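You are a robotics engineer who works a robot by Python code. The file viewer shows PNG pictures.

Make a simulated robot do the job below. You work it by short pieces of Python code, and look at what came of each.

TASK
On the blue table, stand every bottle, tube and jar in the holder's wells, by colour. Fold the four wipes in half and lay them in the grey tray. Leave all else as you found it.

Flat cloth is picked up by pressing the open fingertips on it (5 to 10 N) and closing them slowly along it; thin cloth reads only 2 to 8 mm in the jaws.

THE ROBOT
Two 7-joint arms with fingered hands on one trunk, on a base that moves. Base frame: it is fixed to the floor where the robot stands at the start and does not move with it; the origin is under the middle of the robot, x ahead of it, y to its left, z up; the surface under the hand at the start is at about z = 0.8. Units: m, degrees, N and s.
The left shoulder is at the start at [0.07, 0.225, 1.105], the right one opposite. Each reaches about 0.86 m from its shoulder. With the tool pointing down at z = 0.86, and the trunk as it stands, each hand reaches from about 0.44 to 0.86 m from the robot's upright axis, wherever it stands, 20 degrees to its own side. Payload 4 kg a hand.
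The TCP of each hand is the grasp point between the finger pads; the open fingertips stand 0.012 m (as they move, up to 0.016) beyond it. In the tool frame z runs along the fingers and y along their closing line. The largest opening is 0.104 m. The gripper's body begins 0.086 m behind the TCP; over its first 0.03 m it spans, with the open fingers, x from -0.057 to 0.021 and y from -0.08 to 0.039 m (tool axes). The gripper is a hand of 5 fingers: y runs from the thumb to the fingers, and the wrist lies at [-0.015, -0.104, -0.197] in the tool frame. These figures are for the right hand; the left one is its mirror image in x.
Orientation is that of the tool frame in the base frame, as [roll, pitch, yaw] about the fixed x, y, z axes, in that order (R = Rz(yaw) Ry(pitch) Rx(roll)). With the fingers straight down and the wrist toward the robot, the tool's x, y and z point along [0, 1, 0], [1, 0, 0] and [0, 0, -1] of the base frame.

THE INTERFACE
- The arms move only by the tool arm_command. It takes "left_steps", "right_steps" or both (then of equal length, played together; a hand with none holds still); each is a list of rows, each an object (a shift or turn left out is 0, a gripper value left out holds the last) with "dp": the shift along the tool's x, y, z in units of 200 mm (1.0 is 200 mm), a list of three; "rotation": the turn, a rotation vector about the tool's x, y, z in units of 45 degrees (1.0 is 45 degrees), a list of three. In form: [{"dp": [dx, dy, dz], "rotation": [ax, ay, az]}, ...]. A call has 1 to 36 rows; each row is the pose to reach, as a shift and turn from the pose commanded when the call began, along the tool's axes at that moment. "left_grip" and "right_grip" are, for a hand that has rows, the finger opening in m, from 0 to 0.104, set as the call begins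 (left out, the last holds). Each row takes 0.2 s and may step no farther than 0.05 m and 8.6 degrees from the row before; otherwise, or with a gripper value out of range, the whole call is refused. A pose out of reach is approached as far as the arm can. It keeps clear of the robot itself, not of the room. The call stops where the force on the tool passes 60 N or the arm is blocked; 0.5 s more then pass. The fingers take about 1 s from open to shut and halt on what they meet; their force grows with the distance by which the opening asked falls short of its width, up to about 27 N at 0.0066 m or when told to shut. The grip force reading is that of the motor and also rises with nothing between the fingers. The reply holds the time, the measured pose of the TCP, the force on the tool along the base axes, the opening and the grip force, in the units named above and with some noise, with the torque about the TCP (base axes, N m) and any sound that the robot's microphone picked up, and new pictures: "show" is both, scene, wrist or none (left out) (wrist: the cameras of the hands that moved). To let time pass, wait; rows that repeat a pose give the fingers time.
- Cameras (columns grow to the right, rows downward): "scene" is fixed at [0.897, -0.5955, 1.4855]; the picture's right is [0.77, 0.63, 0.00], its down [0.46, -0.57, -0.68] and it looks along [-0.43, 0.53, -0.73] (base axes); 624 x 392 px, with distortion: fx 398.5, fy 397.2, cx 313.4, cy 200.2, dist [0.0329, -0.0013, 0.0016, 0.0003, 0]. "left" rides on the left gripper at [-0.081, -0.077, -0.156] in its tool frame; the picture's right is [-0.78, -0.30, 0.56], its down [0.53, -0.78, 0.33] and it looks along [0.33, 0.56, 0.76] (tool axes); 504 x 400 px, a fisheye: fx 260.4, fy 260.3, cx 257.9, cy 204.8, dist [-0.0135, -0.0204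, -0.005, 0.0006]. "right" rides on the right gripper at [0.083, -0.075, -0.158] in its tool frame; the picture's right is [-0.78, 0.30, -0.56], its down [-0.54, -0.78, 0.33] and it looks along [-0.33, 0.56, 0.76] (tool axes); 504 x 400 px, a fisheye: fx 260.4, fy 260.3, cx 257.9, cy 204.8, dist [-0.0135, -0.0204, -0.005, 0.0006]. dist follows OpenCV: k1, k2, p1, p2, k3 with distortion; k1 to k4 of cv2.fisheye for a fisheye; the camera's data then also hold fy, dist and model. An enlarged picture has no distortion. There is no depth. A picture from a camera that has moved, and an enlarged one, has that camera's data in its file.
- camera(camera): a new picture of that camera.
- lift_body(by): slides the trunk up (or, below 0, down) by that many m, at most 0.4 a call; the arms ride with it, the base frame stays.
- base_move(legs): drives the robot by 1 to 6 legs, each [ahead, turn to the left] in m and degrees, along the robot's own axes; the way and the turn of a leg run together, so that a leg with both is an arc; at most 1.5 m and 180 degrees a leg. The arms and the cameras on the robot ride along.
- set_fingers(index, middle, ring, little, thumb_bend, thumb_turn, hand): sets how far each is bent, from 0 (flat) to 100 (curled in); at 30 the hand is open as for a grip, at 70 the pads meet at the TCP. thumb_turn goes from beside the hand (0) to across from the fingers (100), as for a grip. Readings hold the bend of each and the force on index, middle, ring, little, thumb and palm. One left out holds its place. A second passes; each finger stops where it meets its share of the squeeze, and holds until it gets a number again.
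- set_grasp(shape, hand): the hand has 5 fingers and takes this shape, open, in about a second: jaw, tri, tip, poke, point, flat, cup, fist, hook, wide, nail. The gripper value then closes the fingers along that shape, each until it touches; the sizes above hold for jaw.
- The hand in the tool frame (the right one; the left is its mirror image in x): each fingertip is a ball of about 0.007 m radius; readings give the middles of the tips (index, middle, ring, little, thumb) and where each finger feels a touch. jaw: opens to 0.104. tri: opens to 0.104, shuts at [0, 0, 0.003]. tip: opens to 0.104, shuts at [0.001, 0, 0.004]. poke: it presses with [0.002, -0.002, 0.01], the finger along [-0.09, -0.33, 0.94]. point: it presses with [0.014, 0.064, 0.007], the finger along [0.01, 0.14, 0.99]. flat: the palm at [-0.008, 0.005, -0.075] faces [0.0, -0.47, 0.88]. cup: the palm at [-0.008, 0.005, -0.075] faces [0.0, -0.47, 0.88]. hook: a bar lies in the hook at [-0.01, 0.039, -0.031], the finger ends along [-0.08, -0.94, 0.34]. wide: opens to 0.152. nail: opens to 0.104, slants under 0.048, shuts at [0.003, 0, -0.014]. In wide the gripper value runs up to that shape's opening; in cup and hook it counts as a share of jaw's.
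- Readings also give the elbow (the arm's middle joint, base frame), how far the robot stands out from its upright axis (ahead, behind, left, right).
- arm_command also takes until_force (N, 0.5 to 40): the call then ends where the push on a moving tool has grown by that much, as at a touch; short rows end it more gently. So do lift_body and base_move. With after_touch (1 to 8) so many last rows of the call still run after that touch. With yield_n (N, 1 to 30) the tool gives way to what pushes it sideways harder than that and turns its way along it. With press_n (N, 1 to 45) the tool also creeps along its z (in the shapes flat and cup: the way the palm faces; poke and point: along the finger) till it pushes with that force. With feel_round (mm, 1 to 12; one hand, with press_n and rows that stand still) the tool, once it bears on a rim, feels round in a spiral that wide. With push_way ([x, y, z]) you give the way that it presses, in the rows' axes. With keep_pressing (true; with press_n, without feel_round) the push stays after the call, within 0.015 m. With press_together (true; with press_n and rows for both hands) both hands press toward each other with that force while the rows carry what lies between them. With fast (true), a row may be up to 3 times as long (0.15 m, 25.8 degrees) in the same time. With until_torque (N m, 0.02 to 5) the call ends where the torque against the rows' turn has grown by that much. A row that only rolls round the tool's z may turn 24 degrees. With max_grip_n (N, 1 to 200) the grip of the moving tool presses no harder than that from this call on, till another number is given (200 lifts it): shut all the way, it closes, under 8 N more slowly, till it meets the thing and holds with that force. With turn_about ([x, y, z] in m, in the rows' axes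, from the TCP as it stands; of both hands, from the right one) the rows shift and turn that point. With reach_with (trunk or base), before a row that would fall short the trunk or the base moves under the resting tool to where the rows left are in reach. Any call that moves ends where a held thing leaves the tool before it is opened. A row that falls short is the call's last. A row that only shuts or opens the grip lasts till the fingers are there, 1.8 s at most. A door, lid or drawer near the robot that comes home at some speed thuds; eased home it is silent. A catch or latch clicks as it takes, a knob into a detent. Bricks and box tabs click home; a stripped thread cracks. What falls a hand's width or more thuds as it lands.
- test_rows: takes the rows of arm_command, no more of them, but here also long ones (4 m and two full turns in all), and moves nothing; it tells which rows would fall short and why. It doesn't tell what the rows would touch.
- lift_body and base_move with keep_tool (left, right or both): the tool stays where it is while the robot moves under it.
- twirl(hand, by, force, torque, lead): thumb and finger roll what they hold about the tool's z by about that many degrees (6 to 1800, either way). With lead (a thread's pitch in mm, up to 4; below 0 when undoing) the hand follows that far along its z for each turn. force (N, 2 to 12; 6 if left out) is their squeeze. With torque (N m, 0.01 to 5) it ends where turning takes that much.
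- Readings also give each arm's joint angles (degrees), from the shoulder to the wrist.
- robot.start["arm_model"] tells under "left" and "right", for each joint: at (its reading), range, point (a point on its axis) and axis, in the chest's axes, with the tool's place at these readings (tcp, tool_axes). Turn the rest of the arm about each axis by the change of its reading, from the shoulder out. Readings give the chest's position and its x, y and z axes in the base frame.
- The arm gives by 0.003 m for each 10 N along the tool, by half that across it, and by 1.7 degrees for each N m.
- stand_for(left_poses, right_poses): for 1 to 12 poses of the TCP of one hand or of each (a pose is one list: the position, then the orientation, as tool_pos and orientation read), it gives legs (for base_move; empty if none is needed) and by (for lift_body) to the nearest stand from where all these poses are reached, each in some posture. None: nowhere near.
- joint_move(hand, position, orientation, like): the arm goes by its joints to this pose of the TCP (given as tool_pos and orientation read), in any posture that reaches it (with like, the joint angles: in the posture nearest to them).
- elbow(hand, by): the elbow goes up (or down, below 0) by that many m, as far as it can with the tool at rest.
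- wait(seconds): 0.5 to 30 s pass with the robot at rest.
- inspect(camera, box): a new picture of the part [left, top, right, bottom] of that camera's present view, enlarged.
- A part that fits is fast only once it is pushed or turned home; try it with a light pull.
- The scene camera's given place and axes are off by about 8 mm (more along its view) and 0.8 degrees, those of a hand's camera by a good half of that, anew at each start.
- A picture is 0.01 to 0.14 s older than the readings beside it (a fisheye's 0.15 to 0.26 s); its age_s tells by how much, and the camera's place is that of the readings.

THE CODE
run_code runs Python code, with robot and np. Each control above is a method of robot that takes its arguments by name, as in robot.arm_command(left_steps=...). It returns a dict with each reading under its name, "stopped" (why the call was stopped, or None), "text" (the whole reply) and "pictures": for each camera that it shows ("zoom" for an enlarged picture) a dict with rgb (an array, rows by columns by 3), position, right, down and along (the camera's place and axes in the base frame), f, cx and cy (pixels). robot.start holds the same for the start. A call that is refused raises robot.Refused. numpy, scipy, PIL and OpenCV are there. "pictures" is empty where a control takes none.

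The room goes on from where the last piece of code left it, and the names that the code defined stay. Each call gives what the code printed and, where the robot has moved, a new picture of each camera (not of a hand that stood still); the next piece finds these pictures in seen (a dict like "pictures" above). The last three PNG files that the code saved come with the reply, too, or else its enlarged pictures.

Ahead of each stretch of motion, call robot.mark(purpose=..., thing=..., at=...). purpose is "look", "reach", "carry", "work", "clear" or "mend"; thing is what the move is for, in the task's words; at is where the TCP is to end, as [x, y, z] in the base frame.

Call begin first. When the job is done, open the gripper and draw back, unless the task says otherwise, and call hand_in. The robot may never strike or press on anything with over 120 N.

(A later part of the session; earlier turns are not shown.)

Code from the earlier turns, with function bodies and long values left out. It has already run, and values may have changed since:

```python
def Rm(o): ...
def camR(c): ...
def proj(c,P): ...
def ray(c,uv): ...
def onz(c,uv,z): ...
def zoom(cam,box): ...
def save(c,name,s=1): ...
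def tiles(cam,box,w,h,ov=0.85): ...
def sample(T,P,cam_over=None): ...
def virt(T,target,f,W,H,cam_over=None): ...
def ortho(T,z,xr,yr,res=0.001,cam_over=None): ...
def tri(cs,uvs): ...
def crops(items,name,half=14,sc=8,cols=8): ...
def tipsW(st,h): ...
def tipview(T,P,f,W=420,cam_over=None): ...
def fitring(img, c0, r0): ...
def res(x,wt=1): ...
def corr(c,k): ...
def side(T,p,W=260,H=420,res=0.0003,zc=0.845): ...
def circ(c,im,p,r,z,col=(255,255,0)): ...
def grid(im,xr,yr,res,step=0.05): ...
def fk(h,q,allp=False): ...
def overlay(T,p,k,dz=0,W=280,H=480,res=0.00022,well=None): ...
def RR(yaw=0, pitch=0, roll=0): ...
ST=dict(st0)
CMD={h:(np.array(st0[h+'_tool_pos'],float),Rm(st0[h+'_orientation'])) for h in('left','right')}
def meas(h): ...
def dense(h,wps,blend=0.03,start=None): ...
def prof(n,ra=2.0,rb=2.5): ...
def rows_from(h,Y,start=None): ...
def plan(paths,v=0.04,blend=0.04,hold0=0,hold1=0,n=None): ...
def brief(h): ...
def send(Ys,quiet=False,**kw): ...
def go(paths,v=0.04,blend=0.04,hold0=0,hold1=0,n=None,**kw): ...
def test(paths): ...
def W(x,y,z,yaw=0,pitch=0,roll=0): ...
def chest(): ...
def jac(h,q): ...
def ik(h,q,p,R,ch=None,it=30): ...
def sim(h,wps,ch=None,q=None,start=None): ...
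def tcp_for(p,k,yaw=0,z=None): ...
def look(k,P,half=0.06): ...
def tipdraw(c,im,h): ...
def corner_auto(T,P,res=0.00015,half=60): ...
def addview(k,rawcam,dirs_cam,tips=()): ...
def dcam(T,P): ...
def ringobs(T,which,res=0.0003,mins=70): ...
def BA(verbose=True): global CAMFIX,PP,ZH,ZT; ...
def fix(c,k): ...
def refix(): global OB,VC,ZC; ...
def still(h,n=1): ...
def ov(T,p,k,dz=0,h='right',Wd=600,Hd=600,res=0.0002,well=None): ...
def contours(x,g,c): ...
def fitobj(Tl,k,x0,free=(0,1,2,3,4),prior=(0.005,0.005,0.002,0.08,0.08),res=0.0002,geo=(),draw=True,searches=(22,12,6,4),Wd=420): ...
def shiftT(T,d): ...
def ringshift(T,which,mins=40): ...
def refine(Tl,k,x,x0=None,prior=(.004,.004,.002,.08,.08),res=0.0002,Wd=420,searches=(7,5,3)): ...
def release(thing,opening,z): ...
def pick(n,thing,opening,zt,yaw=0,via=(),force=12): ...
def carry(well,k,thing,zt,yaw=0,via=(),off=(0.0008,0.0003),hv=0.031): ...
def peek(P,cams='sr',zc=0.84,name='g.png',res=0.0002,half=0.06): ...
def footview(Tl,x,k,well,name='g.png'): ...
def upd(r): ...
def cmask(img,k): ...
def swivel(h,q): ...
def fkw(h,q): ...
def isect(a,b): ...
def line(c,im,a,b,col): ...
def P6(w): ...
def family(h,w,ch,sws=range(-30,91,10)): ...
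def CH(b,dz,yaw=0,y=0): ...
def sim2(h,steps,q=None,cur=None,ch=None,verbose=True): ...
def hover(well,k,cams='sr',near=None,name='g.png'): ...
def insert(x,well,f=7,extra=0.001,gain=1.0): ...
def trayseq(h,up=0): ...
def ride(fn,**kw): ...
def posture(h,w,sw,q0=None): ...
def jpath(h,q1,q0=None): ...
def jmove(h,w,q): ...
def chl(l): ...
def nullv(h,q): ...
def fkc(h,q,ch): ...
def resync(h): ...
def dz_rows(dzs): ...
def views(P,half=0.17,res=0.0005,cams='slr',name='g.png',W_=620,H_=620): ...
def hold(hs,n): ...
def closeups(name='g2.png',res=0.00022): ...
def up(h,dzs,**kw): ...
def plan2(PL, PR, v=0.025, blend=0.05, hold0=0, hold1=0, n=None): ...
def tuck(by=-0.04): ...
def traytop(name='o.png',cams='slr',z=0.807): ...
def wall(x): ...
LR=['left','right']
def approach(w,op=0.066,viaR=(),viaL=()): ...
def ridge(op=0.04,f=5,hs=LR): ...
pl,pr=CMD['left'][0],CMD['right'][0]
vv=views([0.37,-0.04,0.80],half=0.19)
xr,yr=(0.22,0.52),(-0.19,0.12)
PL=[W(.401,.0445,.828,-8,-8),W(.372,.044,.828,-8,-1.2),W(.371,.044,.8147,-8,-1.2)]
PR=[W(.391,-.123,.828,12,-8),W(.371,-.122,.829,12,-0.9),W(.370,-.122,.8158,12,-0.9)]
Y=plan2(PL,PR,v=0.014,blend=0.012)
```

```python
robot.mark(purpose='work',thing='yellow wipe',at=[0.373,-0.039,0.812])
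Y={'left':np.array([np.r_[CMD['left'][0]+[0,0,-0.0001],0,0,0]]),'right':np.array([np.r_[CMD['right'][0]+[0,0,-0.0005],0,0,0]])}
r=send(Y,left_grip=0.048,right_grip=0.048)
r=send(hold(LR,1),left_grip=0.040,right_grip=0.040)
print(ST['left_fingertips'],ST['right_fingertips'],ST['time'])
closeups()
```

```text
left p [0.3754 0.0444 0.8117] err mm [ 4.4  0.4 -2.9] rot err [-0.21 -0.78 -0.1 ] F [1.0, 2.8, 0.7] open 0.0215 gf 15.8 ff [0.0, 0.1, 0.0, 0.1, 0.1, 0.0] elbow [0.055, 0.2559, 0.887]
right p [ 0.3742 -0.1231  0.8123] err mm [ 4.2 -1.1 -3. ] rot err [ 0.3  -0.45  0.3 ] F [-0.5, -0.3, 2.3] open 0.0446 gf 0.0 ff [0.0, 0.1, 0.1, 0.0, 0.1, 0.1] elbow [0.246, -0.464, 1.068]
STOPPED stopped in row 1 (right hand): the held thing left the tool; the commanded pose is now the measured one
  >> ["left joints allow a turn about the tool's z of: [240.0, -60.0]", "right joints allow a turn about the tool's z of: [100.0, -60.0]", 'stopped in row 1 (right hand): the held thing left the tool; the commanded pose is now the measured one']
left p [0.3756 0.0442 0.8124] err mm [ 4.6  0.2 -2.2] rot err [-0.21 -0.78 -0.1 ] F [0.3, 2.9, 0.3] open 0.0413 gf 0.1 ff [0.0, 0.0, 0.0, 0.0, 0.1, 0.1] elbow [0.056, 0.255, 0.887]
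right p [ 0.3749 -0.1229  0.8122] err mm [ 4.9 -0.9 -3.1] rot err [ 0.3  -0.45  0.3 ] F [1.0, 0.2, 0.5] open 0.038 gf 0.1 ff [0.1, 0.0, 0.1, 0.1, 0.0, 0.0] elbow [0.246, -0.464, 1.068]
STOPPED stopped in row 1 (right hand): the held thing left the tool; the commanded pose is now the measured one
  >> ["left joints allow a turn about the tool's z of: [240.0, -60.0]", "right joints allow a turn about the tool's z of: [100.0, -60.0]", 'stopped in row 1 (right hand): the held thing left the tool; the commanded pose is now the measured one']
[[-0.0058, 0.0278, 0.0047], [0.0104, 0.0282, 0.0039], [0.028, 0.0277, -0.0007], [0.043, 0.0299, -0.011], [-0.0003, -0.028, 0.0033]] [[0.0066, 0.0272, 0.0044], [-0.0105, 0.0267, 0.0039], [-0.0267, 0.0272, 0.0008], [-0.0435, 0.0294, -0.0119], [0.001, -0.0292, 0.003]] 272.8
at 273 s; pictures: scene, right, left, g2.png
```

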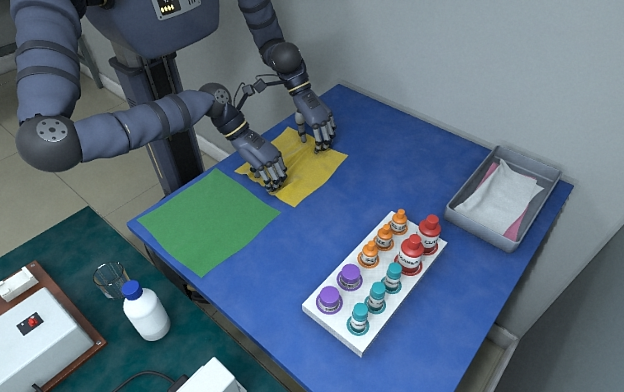

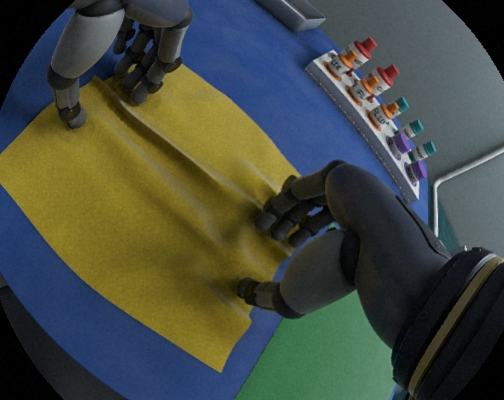

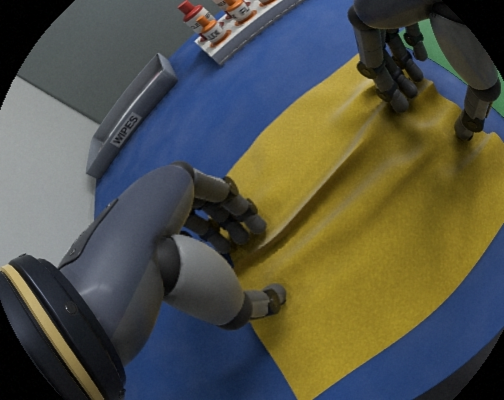

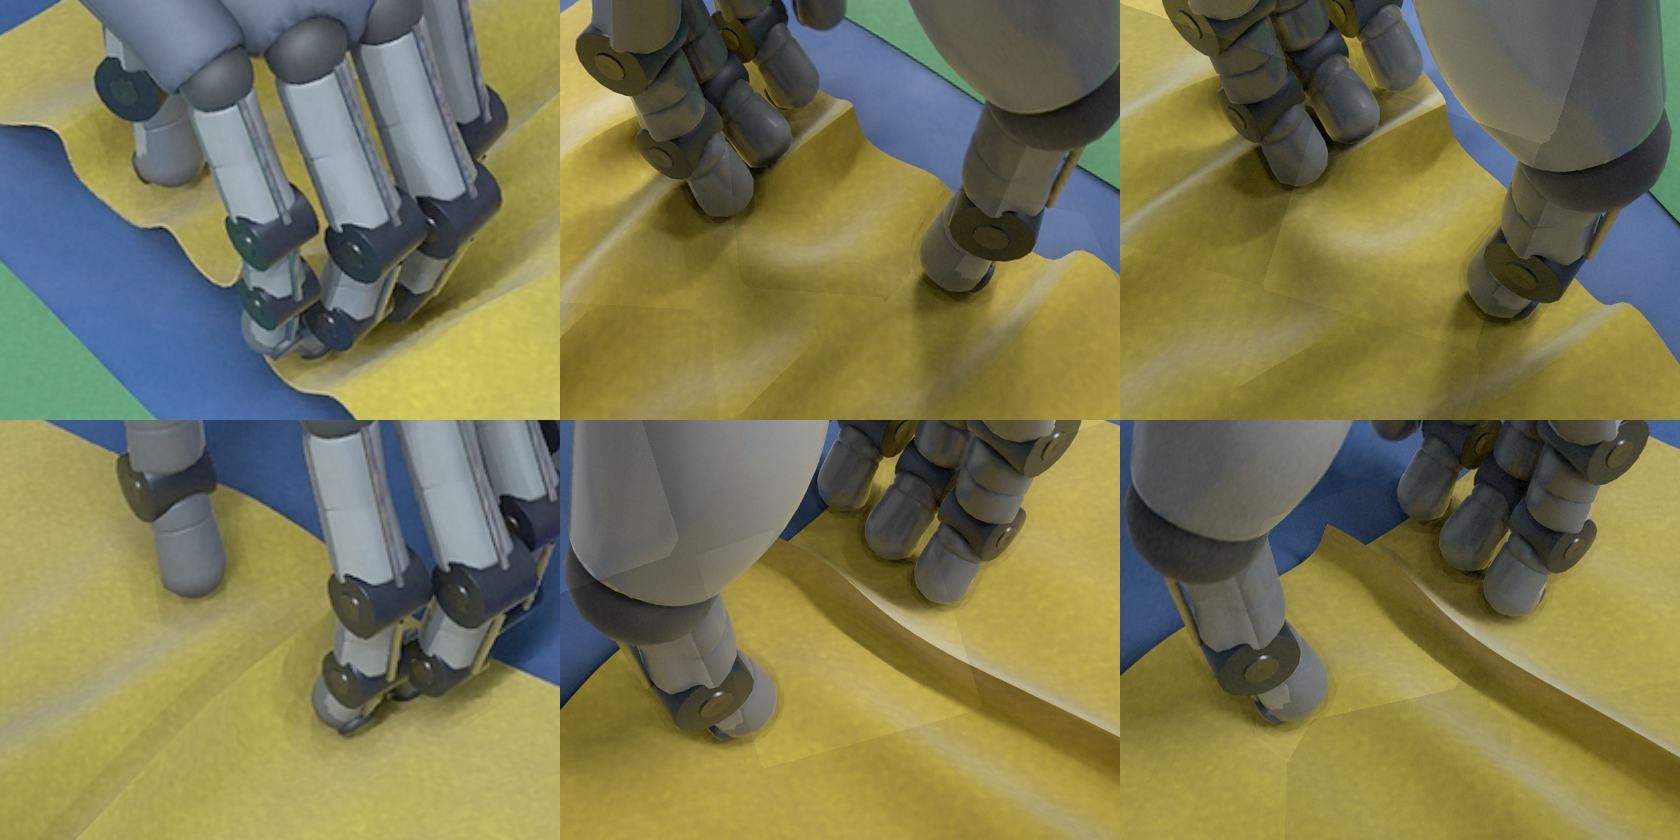

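```python
for h in LR: resync(h)
vv=views([0.37,-0.04,0.80],half=0.19)
save(np.hstack([grid(ortho(vv[c][0],0.801,xr,yr,0.0005),xr,yr,0.0005) for c in 'slr']),'o.png')
```

```text
at 273 s; pictures: g.png, o.png
```

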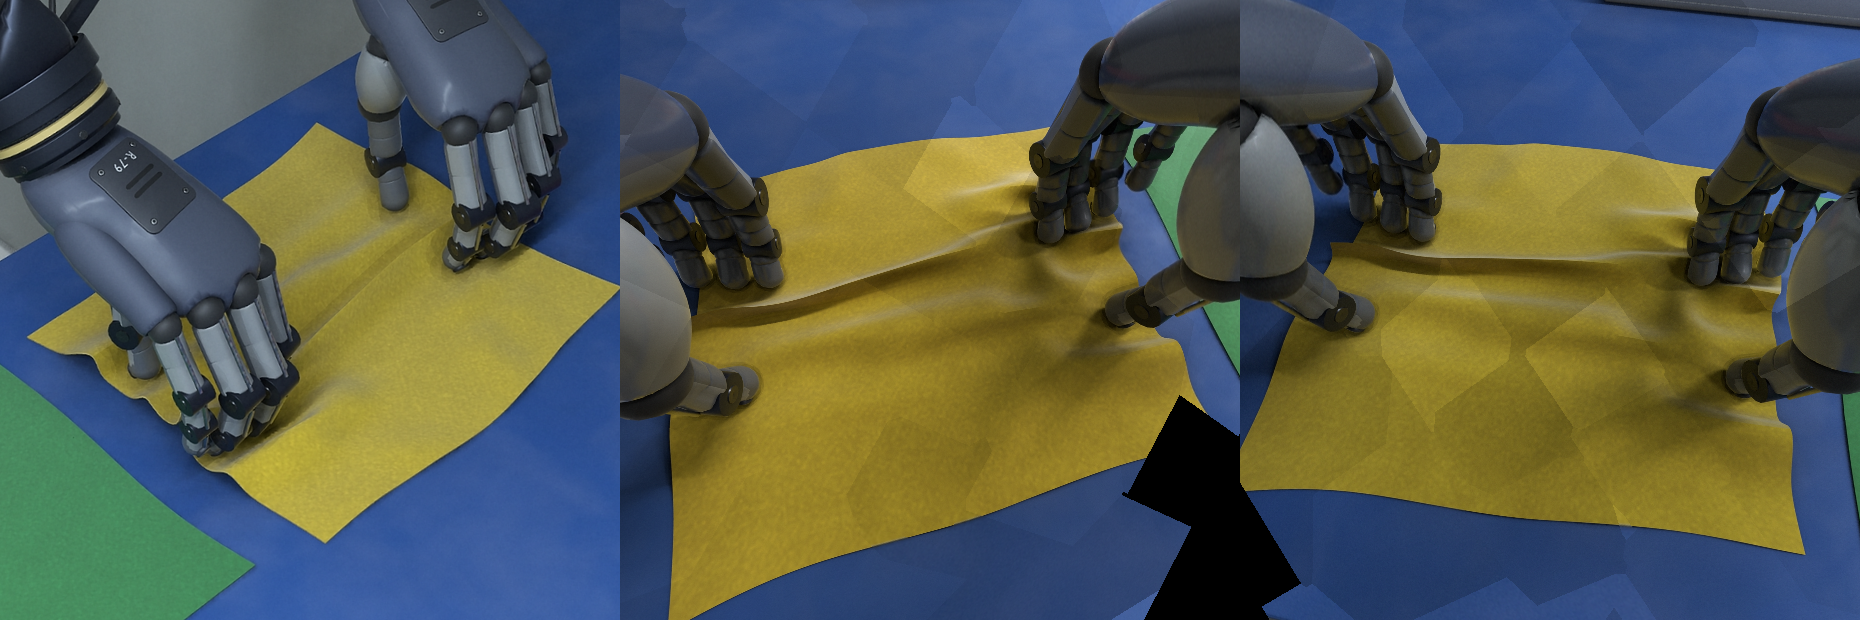

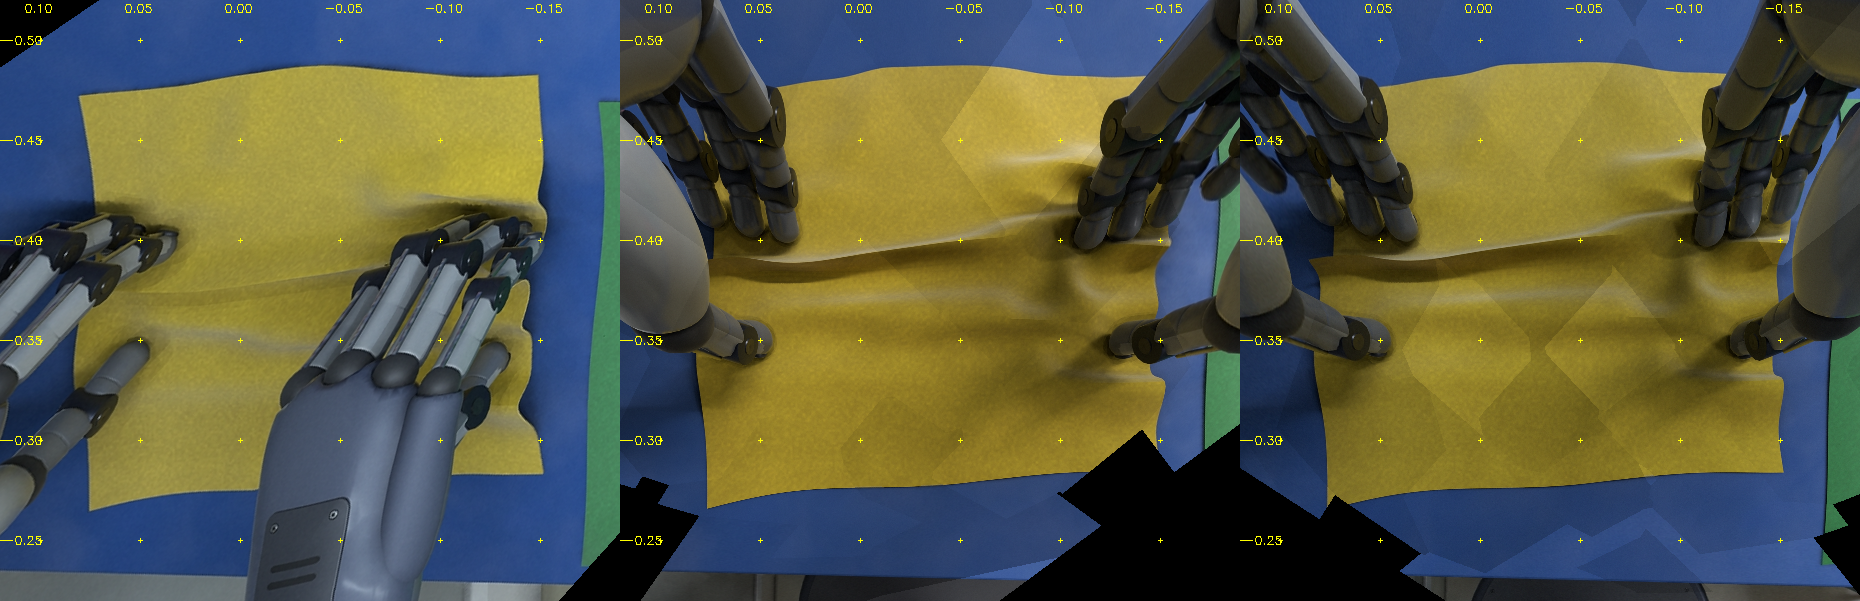

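```python
robot.mark(purpose='work',thing='yellow wipe',at=[0.375,-0.039,0.812])
r=send(dz_rows([-0.0002,-0.0002,0.0005,0.0012]),left_grip=0.0,right_grip=0.0,max_grip_n=25)
if r['stopped']:
    for h in LR: resync(h)
print(ST['left_fingertips'],ST['right_fingertips'],ST['time'])
vv=views([0.37,-0.04,0.80],half=0.19)
save(np.hstack([grid(ortho(vv[c][0],0.801,xr,yr,0.0005),xr,yr,0.0005) for c in 'slr']),'o.png')
closeups()
```

```text
left p [0.3755 0.0442 0.8135] err mm [-0.1  0.  -0.1] rot err [-0.21 -0.78 -0.1 ] F [0.8, 2.6, -0.5] open 0.0119 gf 0.0 ff [0.0, 0.0, 0.0, 0.1, 0.1, 0.1] elbow [0.056, 0.255, 0.887]
right p [ 0.3749 -0.1232  0.8133] err mm [ 0.  -0.3 -0.1] rot err [ 0.28 -0.35  0.3 ] F [0.8, 0.8, -1.1] open 0.0168 gf 0.1 ff [0.1, 0.1, 0.1, 0.0, 0.0, 0.0] elbow [0.246, -0.464, 1.069]
  >> ["left joints allow a turn about the tool's z of: [240.0, -60.0]", "right joints allow a turn about the tool's z of: [100.0, -60.0]"]
[[-0.0051, 0.0144, 0.0038], [0.0114, 0.0102, 0.0041], [0.0278, 0.0084, 0.0008], [0.0431, 0.0119, -0.0127], [0.0002, -0.014, 0.0031]] [[0.006, 0.0148, 0.0039], [-0.0113, 0.0144, 0.0031], [-0.0287, 0.0069, 0.0003], [-0.0427, 0.0151, -0.012], [-0.0006, -0.0149, 0.0031]] 274.2
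at 283 s; pictures: scene, right, left, g.png, o.png, g2.png
```

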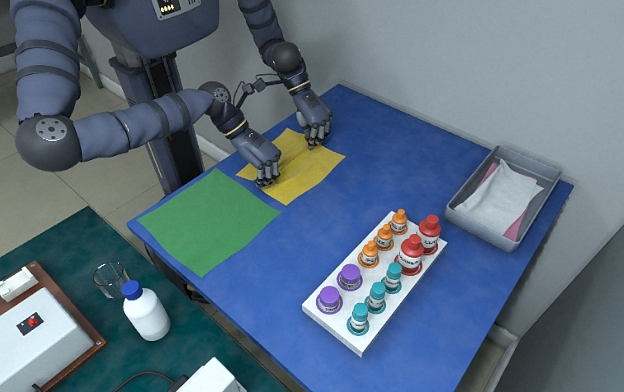

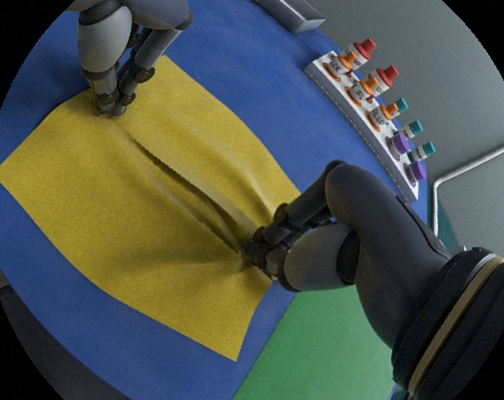

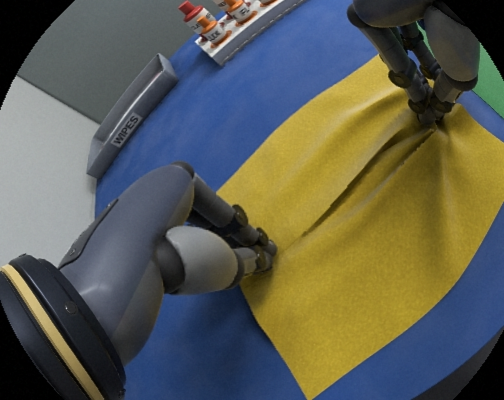

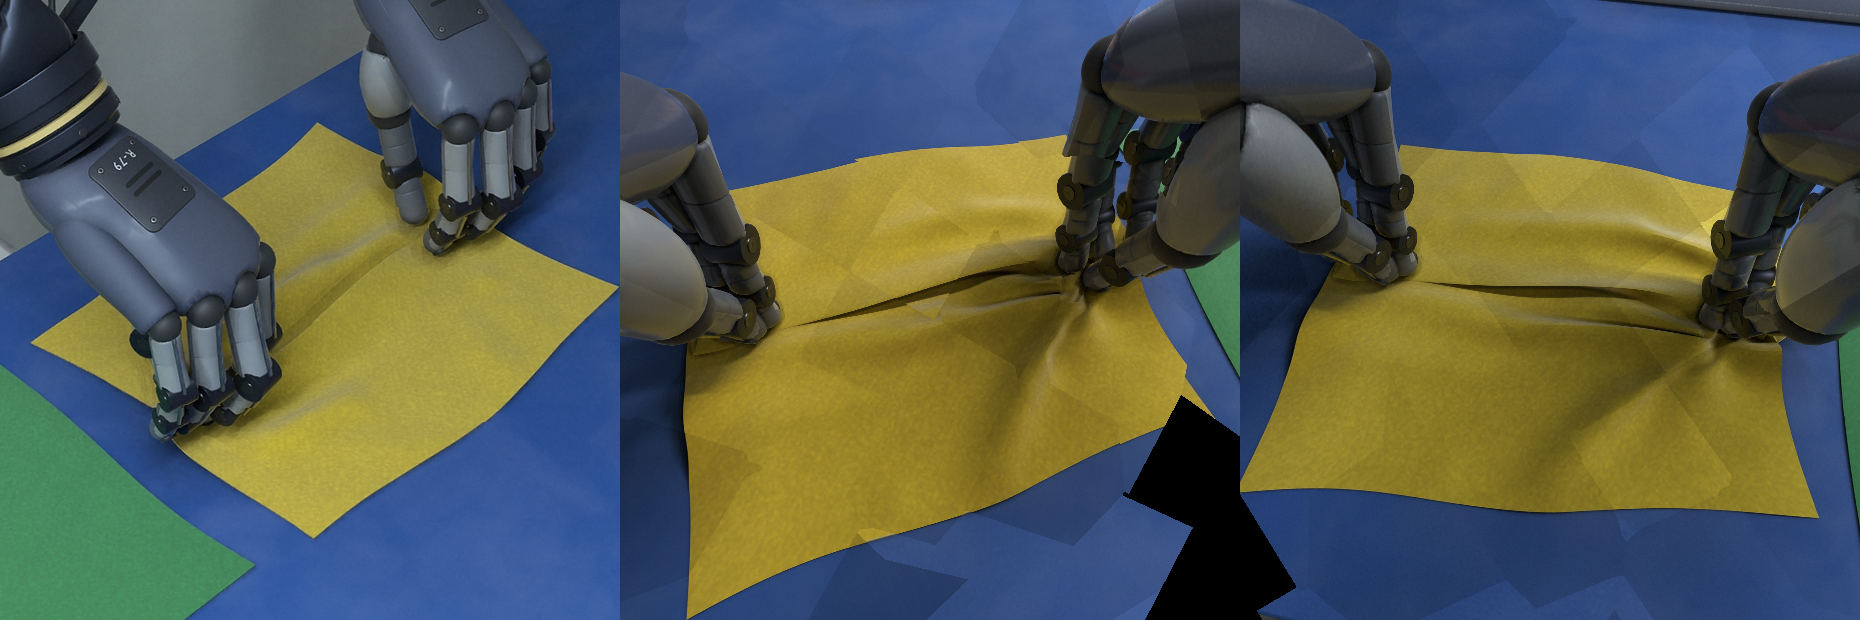

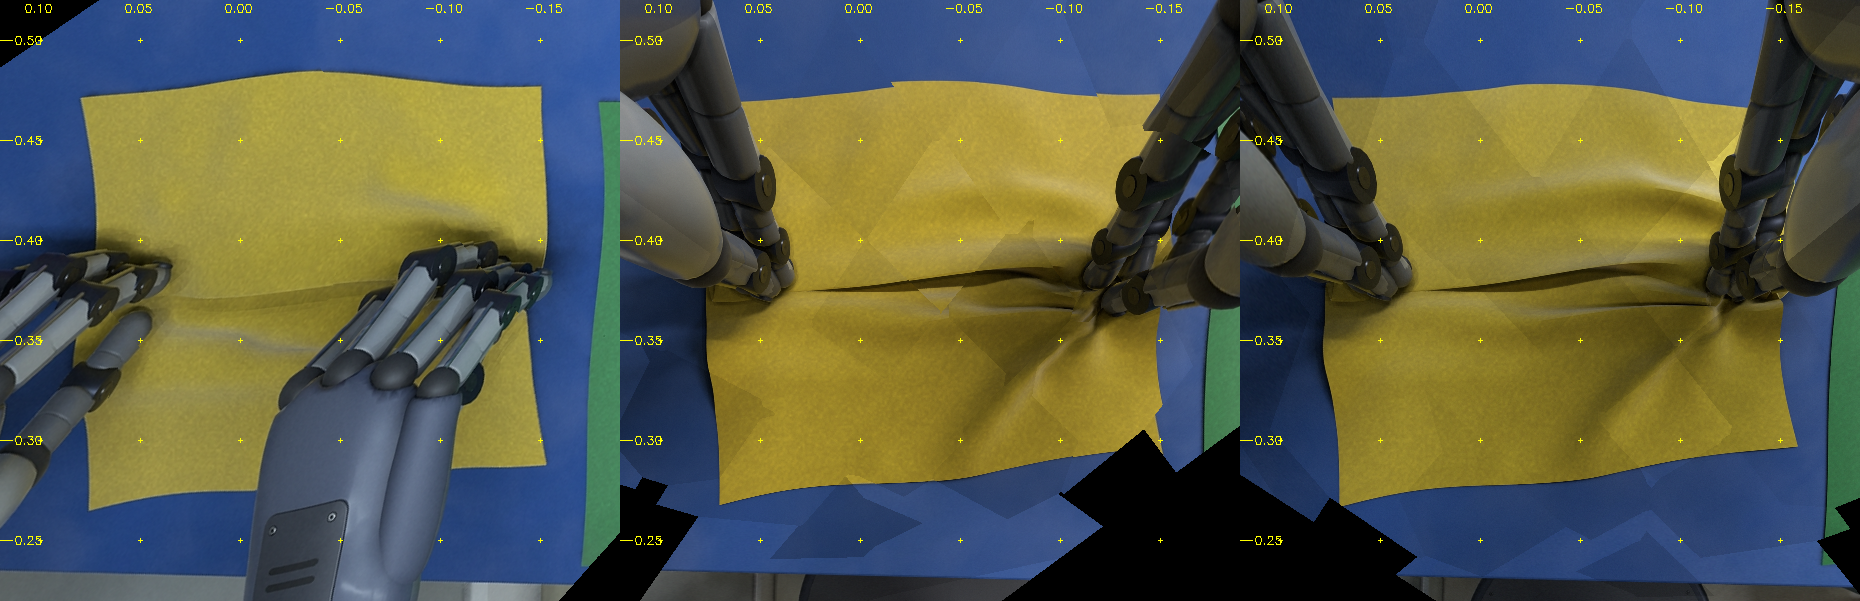

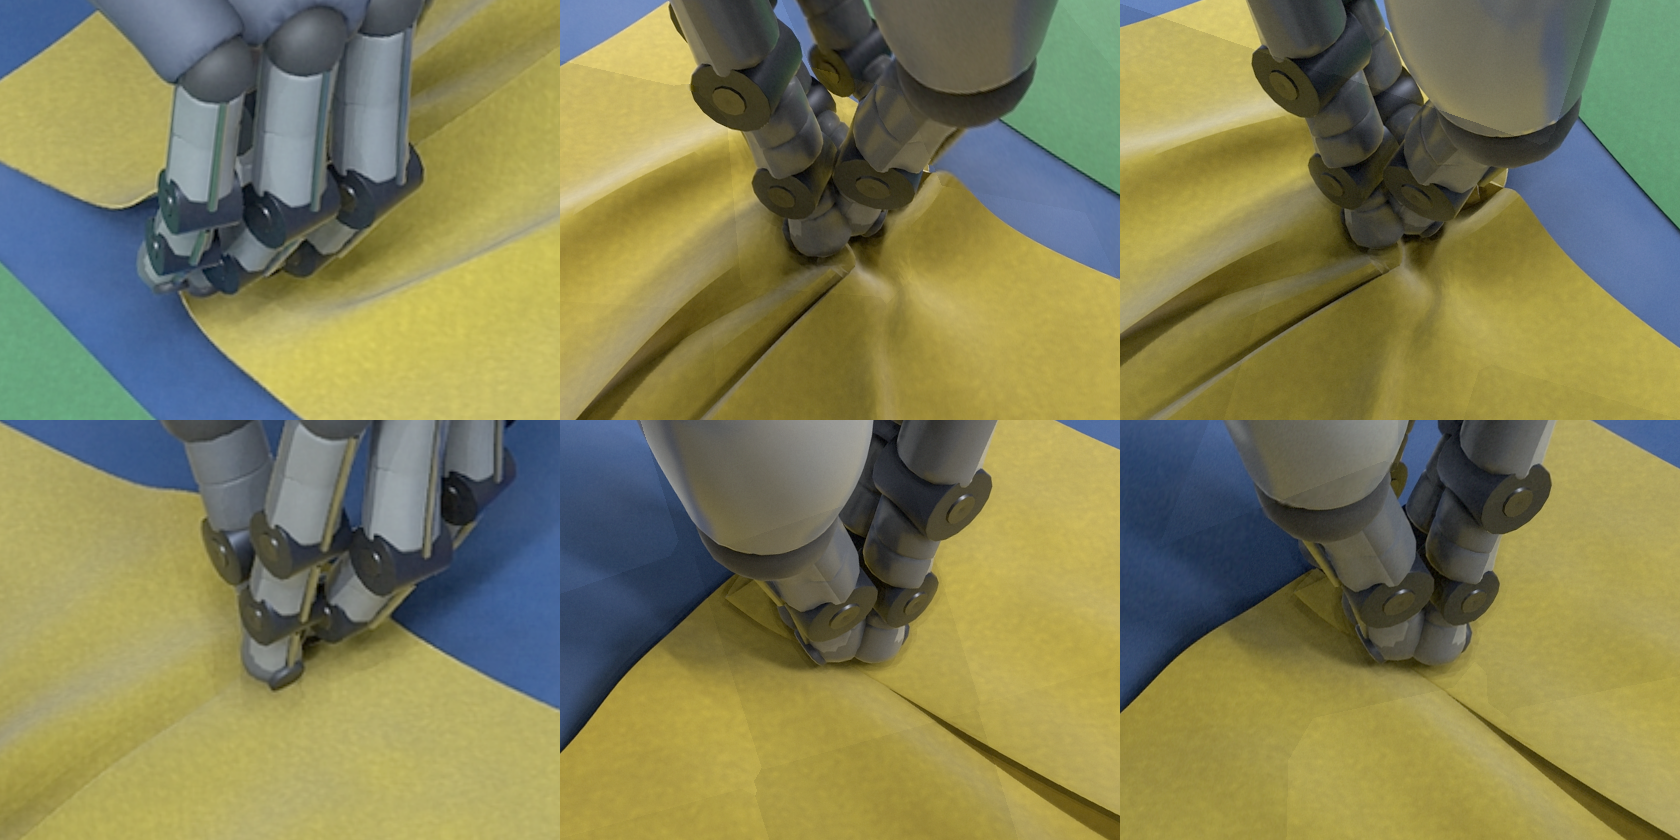

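```python
r=robot.camera(camera='scene'); print(r['text'][:1500]); print([k for k in r])
views(CMD['left'][0]+[0,0.01,-0.008],half=0.04,res=0.00013,name='a.png')
views(CMD['right'][0]+[0,-0.01,-0.008],half=0.04,res=0.00013,name='b.png');
```

```text
taken
['stopped', 'text', 'taken', 'pictures']
at 287 s; pictures: a.png, b.png
```

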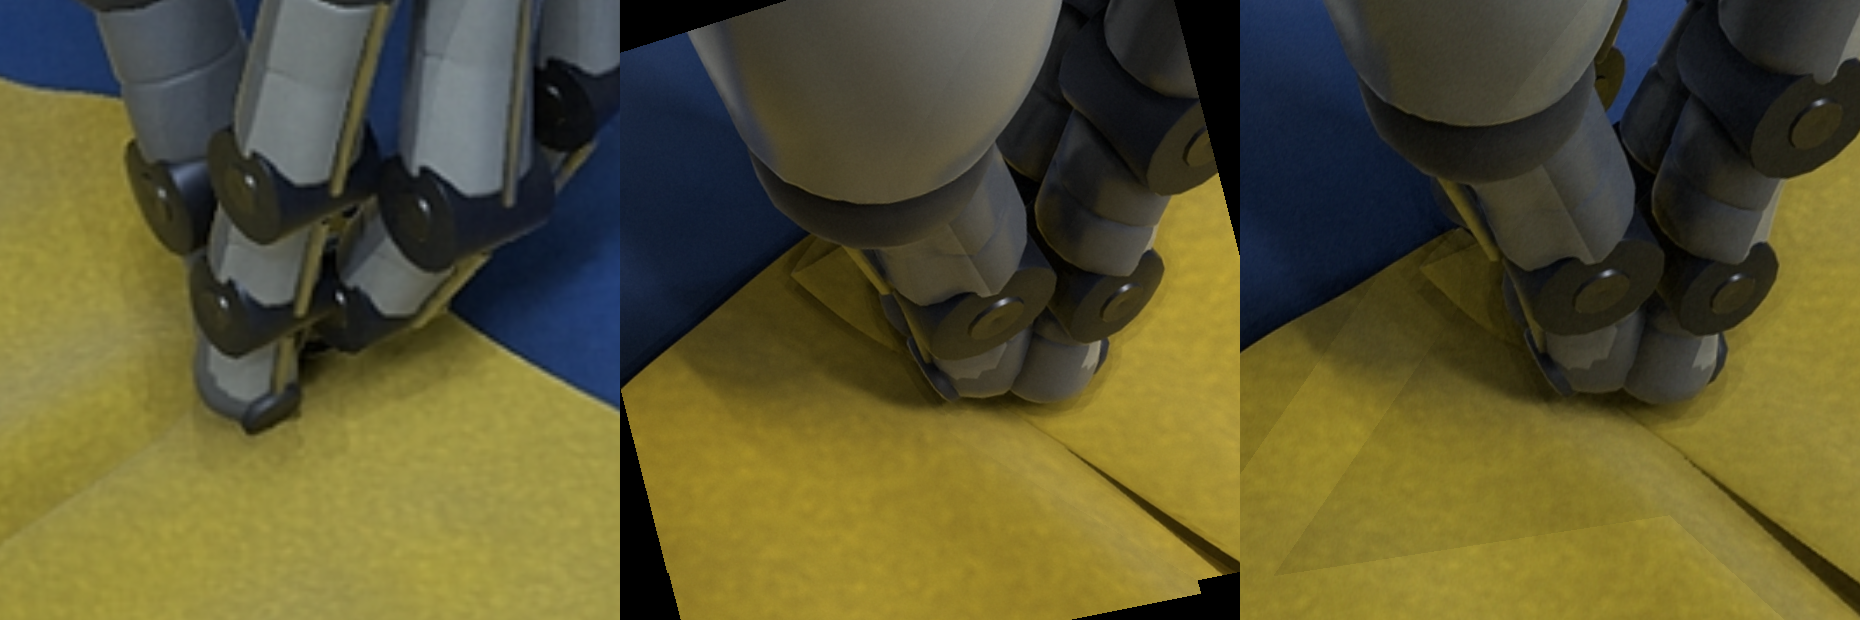

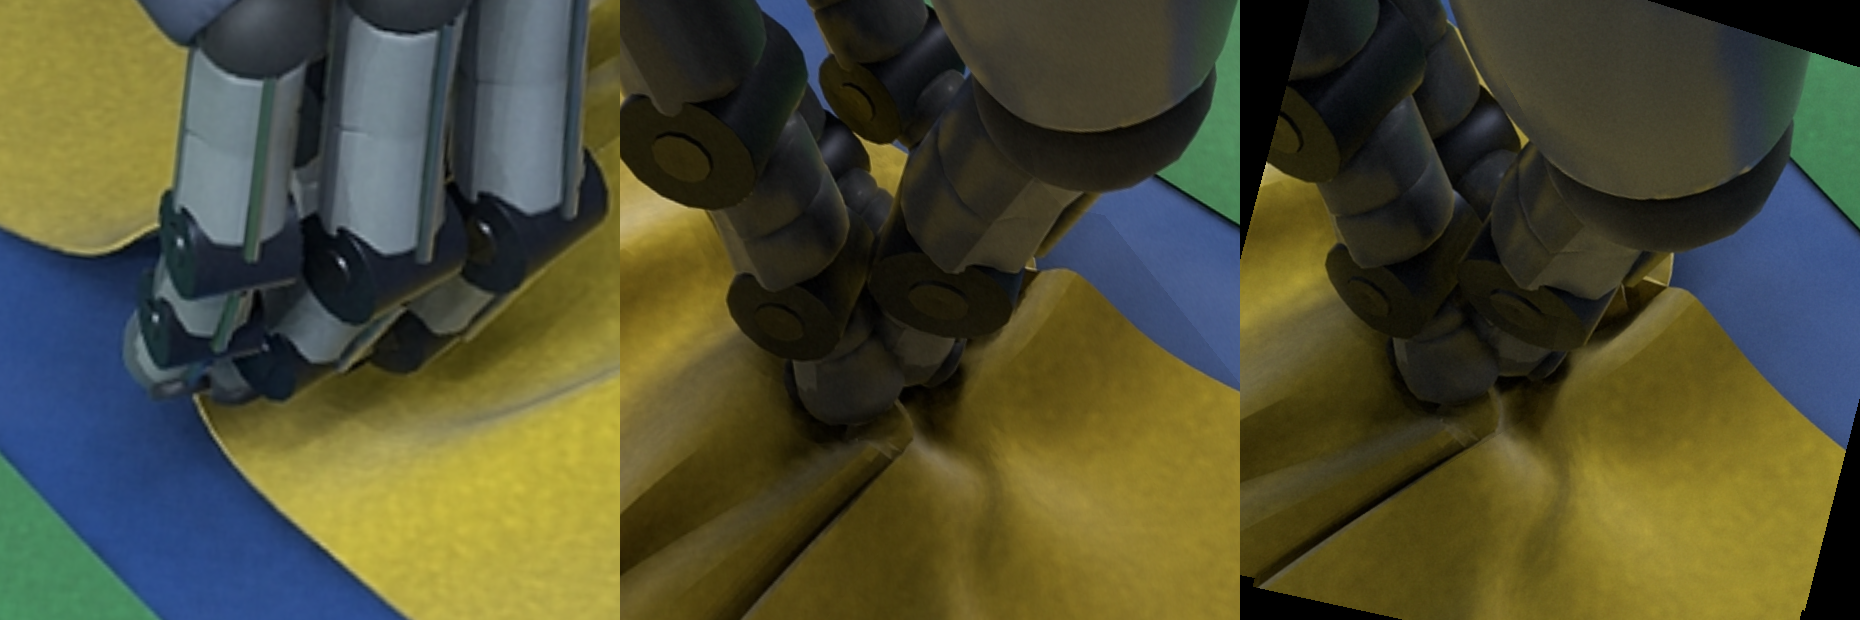

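```python
robot.mark(purpose='mend',thing='yellow wipe',at=[0.370,0.044,0.812])
p=CMD['left'][0]
Y={'left':np.array([np.r_[p+d,0,0,0] for d in ([0,0,0.003],[-0.002,0,0.004],[-0.005,0,0.004],[-0.006,0,0.002],[-0.006,0,-0.001])])}
r=send(Y,left_grip=0.032)
r=send(hold(['left'],2),press_n=6); resync('left')
r=send(hold(['left'],2),left_grip=0.047)
print(ST['left_fingertips'],ST['right_fingertips'],ST['right_opening'],ST['right_gripper_force'],ST['time'])
vv=views([0.37,-0.04,0.80],half=0.19)
save(np.hstack([grid(ortho(vv[c][0],0.801,xr,yr,0.0005),xr,yr,0.0005) for c in 'slr']),'o.png')
closeups()
```

```text
left p [0.369  0.0442 0.8127] err mm [-0.6  0.   0.1] rot err [-0.21 -0.78 -0.1 ] F [0.7, 1.7, -0.9] open 0.0337 gf 0.0 ff [0.1, 0.0, 0.0, 0.1, 0.0, 0.1] elbow [0.051, 0.256, 0.886]
  >> ["left joints allow a turn about the tool's z of: [240.0, -60.0]"]
left p [0.3699 0.0442 0.8118] err mm [ 0.3  0.  -0.8] rot err [-0.38 -1.26 -0.1 ] F [0.3, 2.4, 7.1] open 0.0343 gf 0.8 ff [0.0, 0.1, 0.0, 0.0, 0.1, 0.0] elbow [0.049, 0.257, 0.887]
  >> ["left joints allow a turn about the tool's z of: [240.0, -60.0]"]
left p [0.3708 0.0442 0.8123] err mm [0.9 0.  0.5] rot err [-0.39 -1.36 -0.1 ] F [1.1, 1.7, 0.0] open 0.0485 gf 0.1 ff [0.0, 0.0, 0.0, 0.0, 0.0, 0.1] elbow [0.05, 0.257, 0.886]
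  >> ["left joints allow a turn about the tool's z of: [240.0, -60.0]"]
[[-0.0054, 0.0303, 0.004], [0.0111, 0.0317, 0.0047], [0.0277, 0.0309, 0.0002], [0.0432, 0.0329, -0.012], [-0.0002, -0.032, 0.0024]] [[0.0058, 0.0006, 0.0045], [-0.0121, 0.004, 0.0049], [-0.0288, 0.0003, 0.0007], [-0.0428, 0.0022, -0.0117], [-0.0009, -0.0003, 0.0022]] 0.0 25.0 292.0
at 292 s; pictures: scene, left, g.png, o.png, g2.png
```

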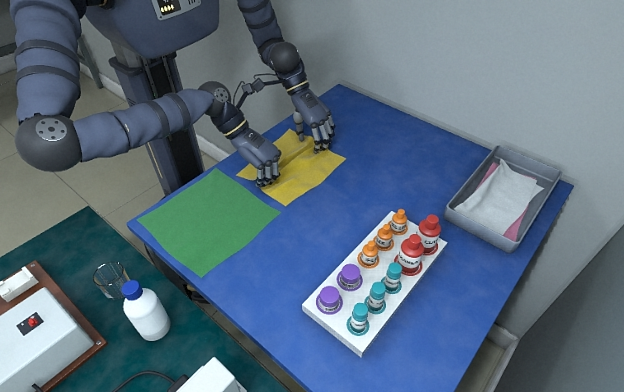

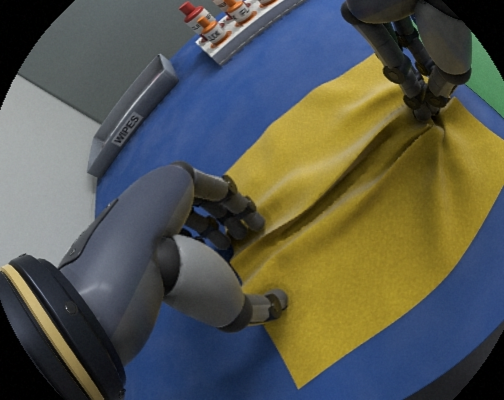

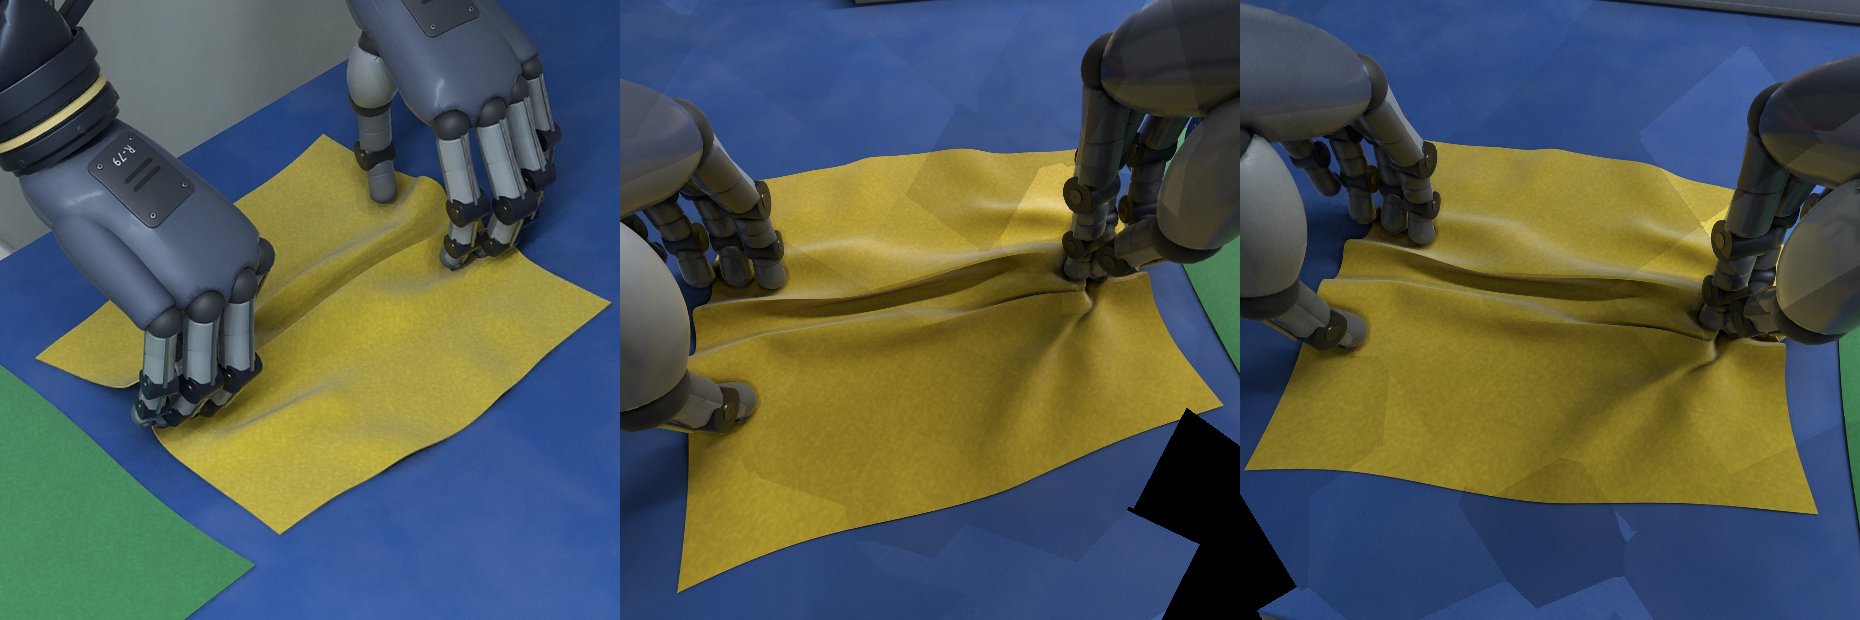

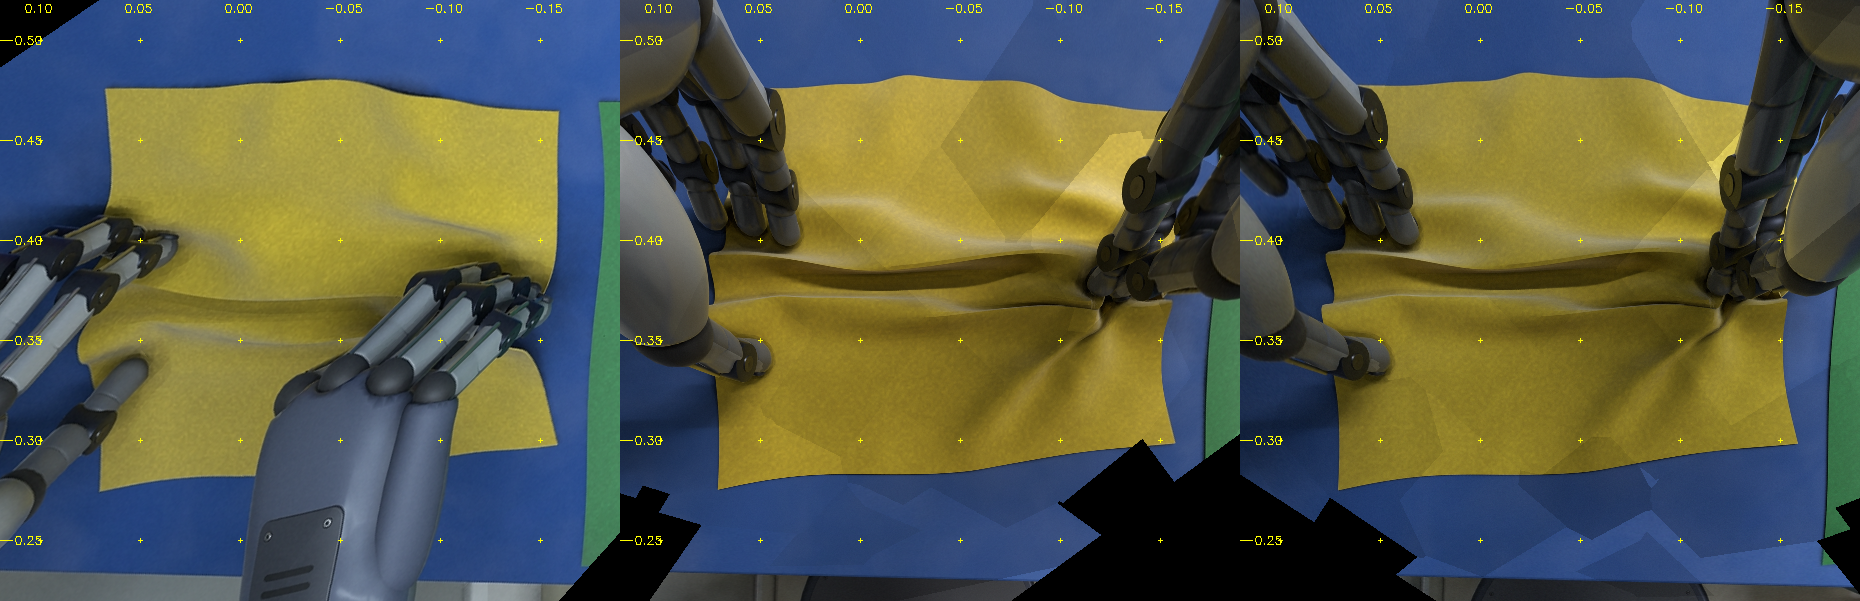

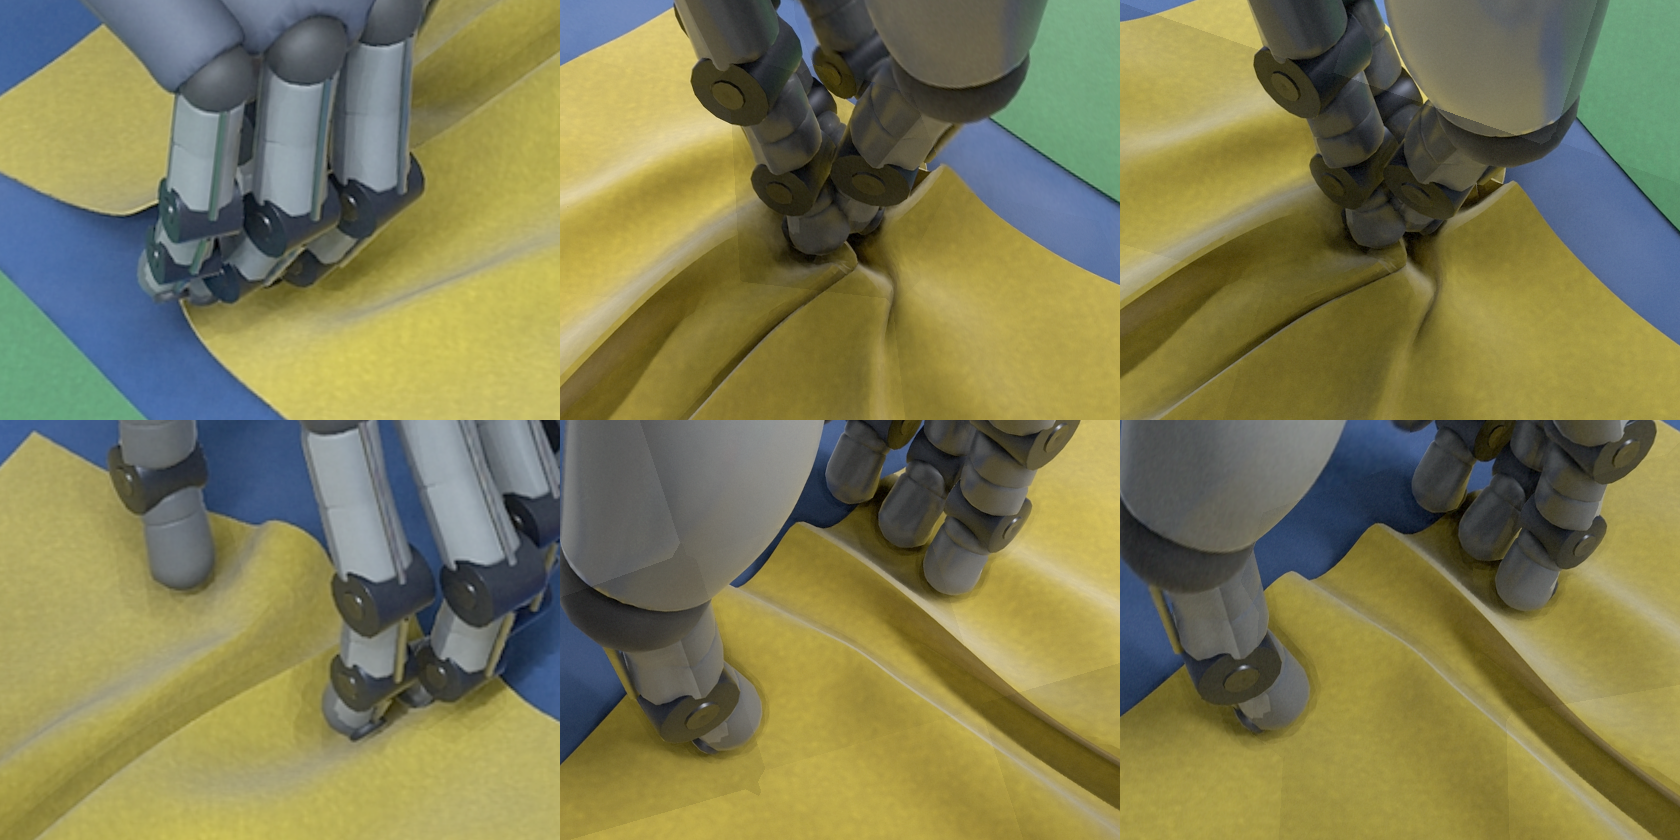

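```python
robot.mark(purpose='reach',thing='yellow wipe',at=[0.378,0.043,0.812])
p=CMD['left'][0]; q=CMD['right'][0]
r=send({'left':np.array([np.r_[p+d,0,0,0] for d in ([0.001,0,0.006],[0.004,0,0.013])]),'right':np.array([np.r_[q+d,0,0,0] for d in ([0,0,0.003],[0,0,0.007])])})
if r['stopped']:
    for h in LR: resync(h)
else:
    r=send({'left':np.array([np.r_[p+d,0,0,0] for d in ([0.007,-0.001,0.014],[0.007,-0.001,0.013],[0.007,-0.001,0.007],[0.007,-0.001,0.002],[0.007,-0.001,-0.0006])])},left_grip=0.025)
print(ST['left_fingertips'],ST['right_fingertips'],ST['right_opening'],ST['right_gripper_force'],ST['time'])
vv=views([0.37,-0.04,0.80],half=0.19)
save(np.hstack([grid(ortho(vv[c][0],0.801,xr,yr,0.0005),xr,yr,0.0005) for c in 'slr']),'o.png')
closeups()
```

```text
left p [0.3733 0.0441 0.8199] err mm [-0.6 -0.1 -4.9] rot err [-0.04 -1.   -0.1 ] F [0.9, 1.8, -1.3] open 0.0475 gf 0.1 ff [0.0, 0.0, 0.0, 0.0, 0.0, 0.1] elbow [0.057, 0.254, 0.887]
right p [ 0.3753 -0.1235  0.8198] err mm [ 0.4 -0.6 -0.6] rot err [ 0.28 -0.35  0.3 ] F [0.9, 1.1, -1.3] open 0.0 gf 25.3 ff [0.0, 0.1, 0.0, 0.0, 0.1, 0.1] elbow [0.247, -0.465, 1.072]
  >> ["left joints allow a turn about the tool's z of: [240.0, -60.0]", "right joints allow a turn about the tool's z of: [100.0, -60.0]"]
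left p [0.3793 0.0428 0.8103] err mm [ 2.4 -0.4 -0.9] rot err [-0.12 -1.6  -0.  ] F [3.5, 3.2, 5.6] open 0.0208 gf 8.5 ff [0.2, 0.0, 0.0, 0.0, 0.0, 0.0] elbow [0.055, 0.254, 0.886]
  >> ["left joints allow a turn about the tool's z of: [240.0, -50.0]"]
[[-0.0059, 0.0133, 0.0015], [0.0109, 0.0153, 0.0025], [0.0274, 0.0148, 0.0], [0.044, 0.0169, -0.0122], [-0.0026, -0.0003, -0.0032]] [[0.0058, 0.0006, 0.0045], [-0.0118, 0.0052, 0.0066], [-0.0288, 0.0003, 0.0007], [-0.0428, 0.0022, -0.0117], [-0.0032, 0.0002, 0.0013]] 0.0 25.3 294.3
at 295 s; pictures: scene, right, left, g.png, o.png, g2.png
```

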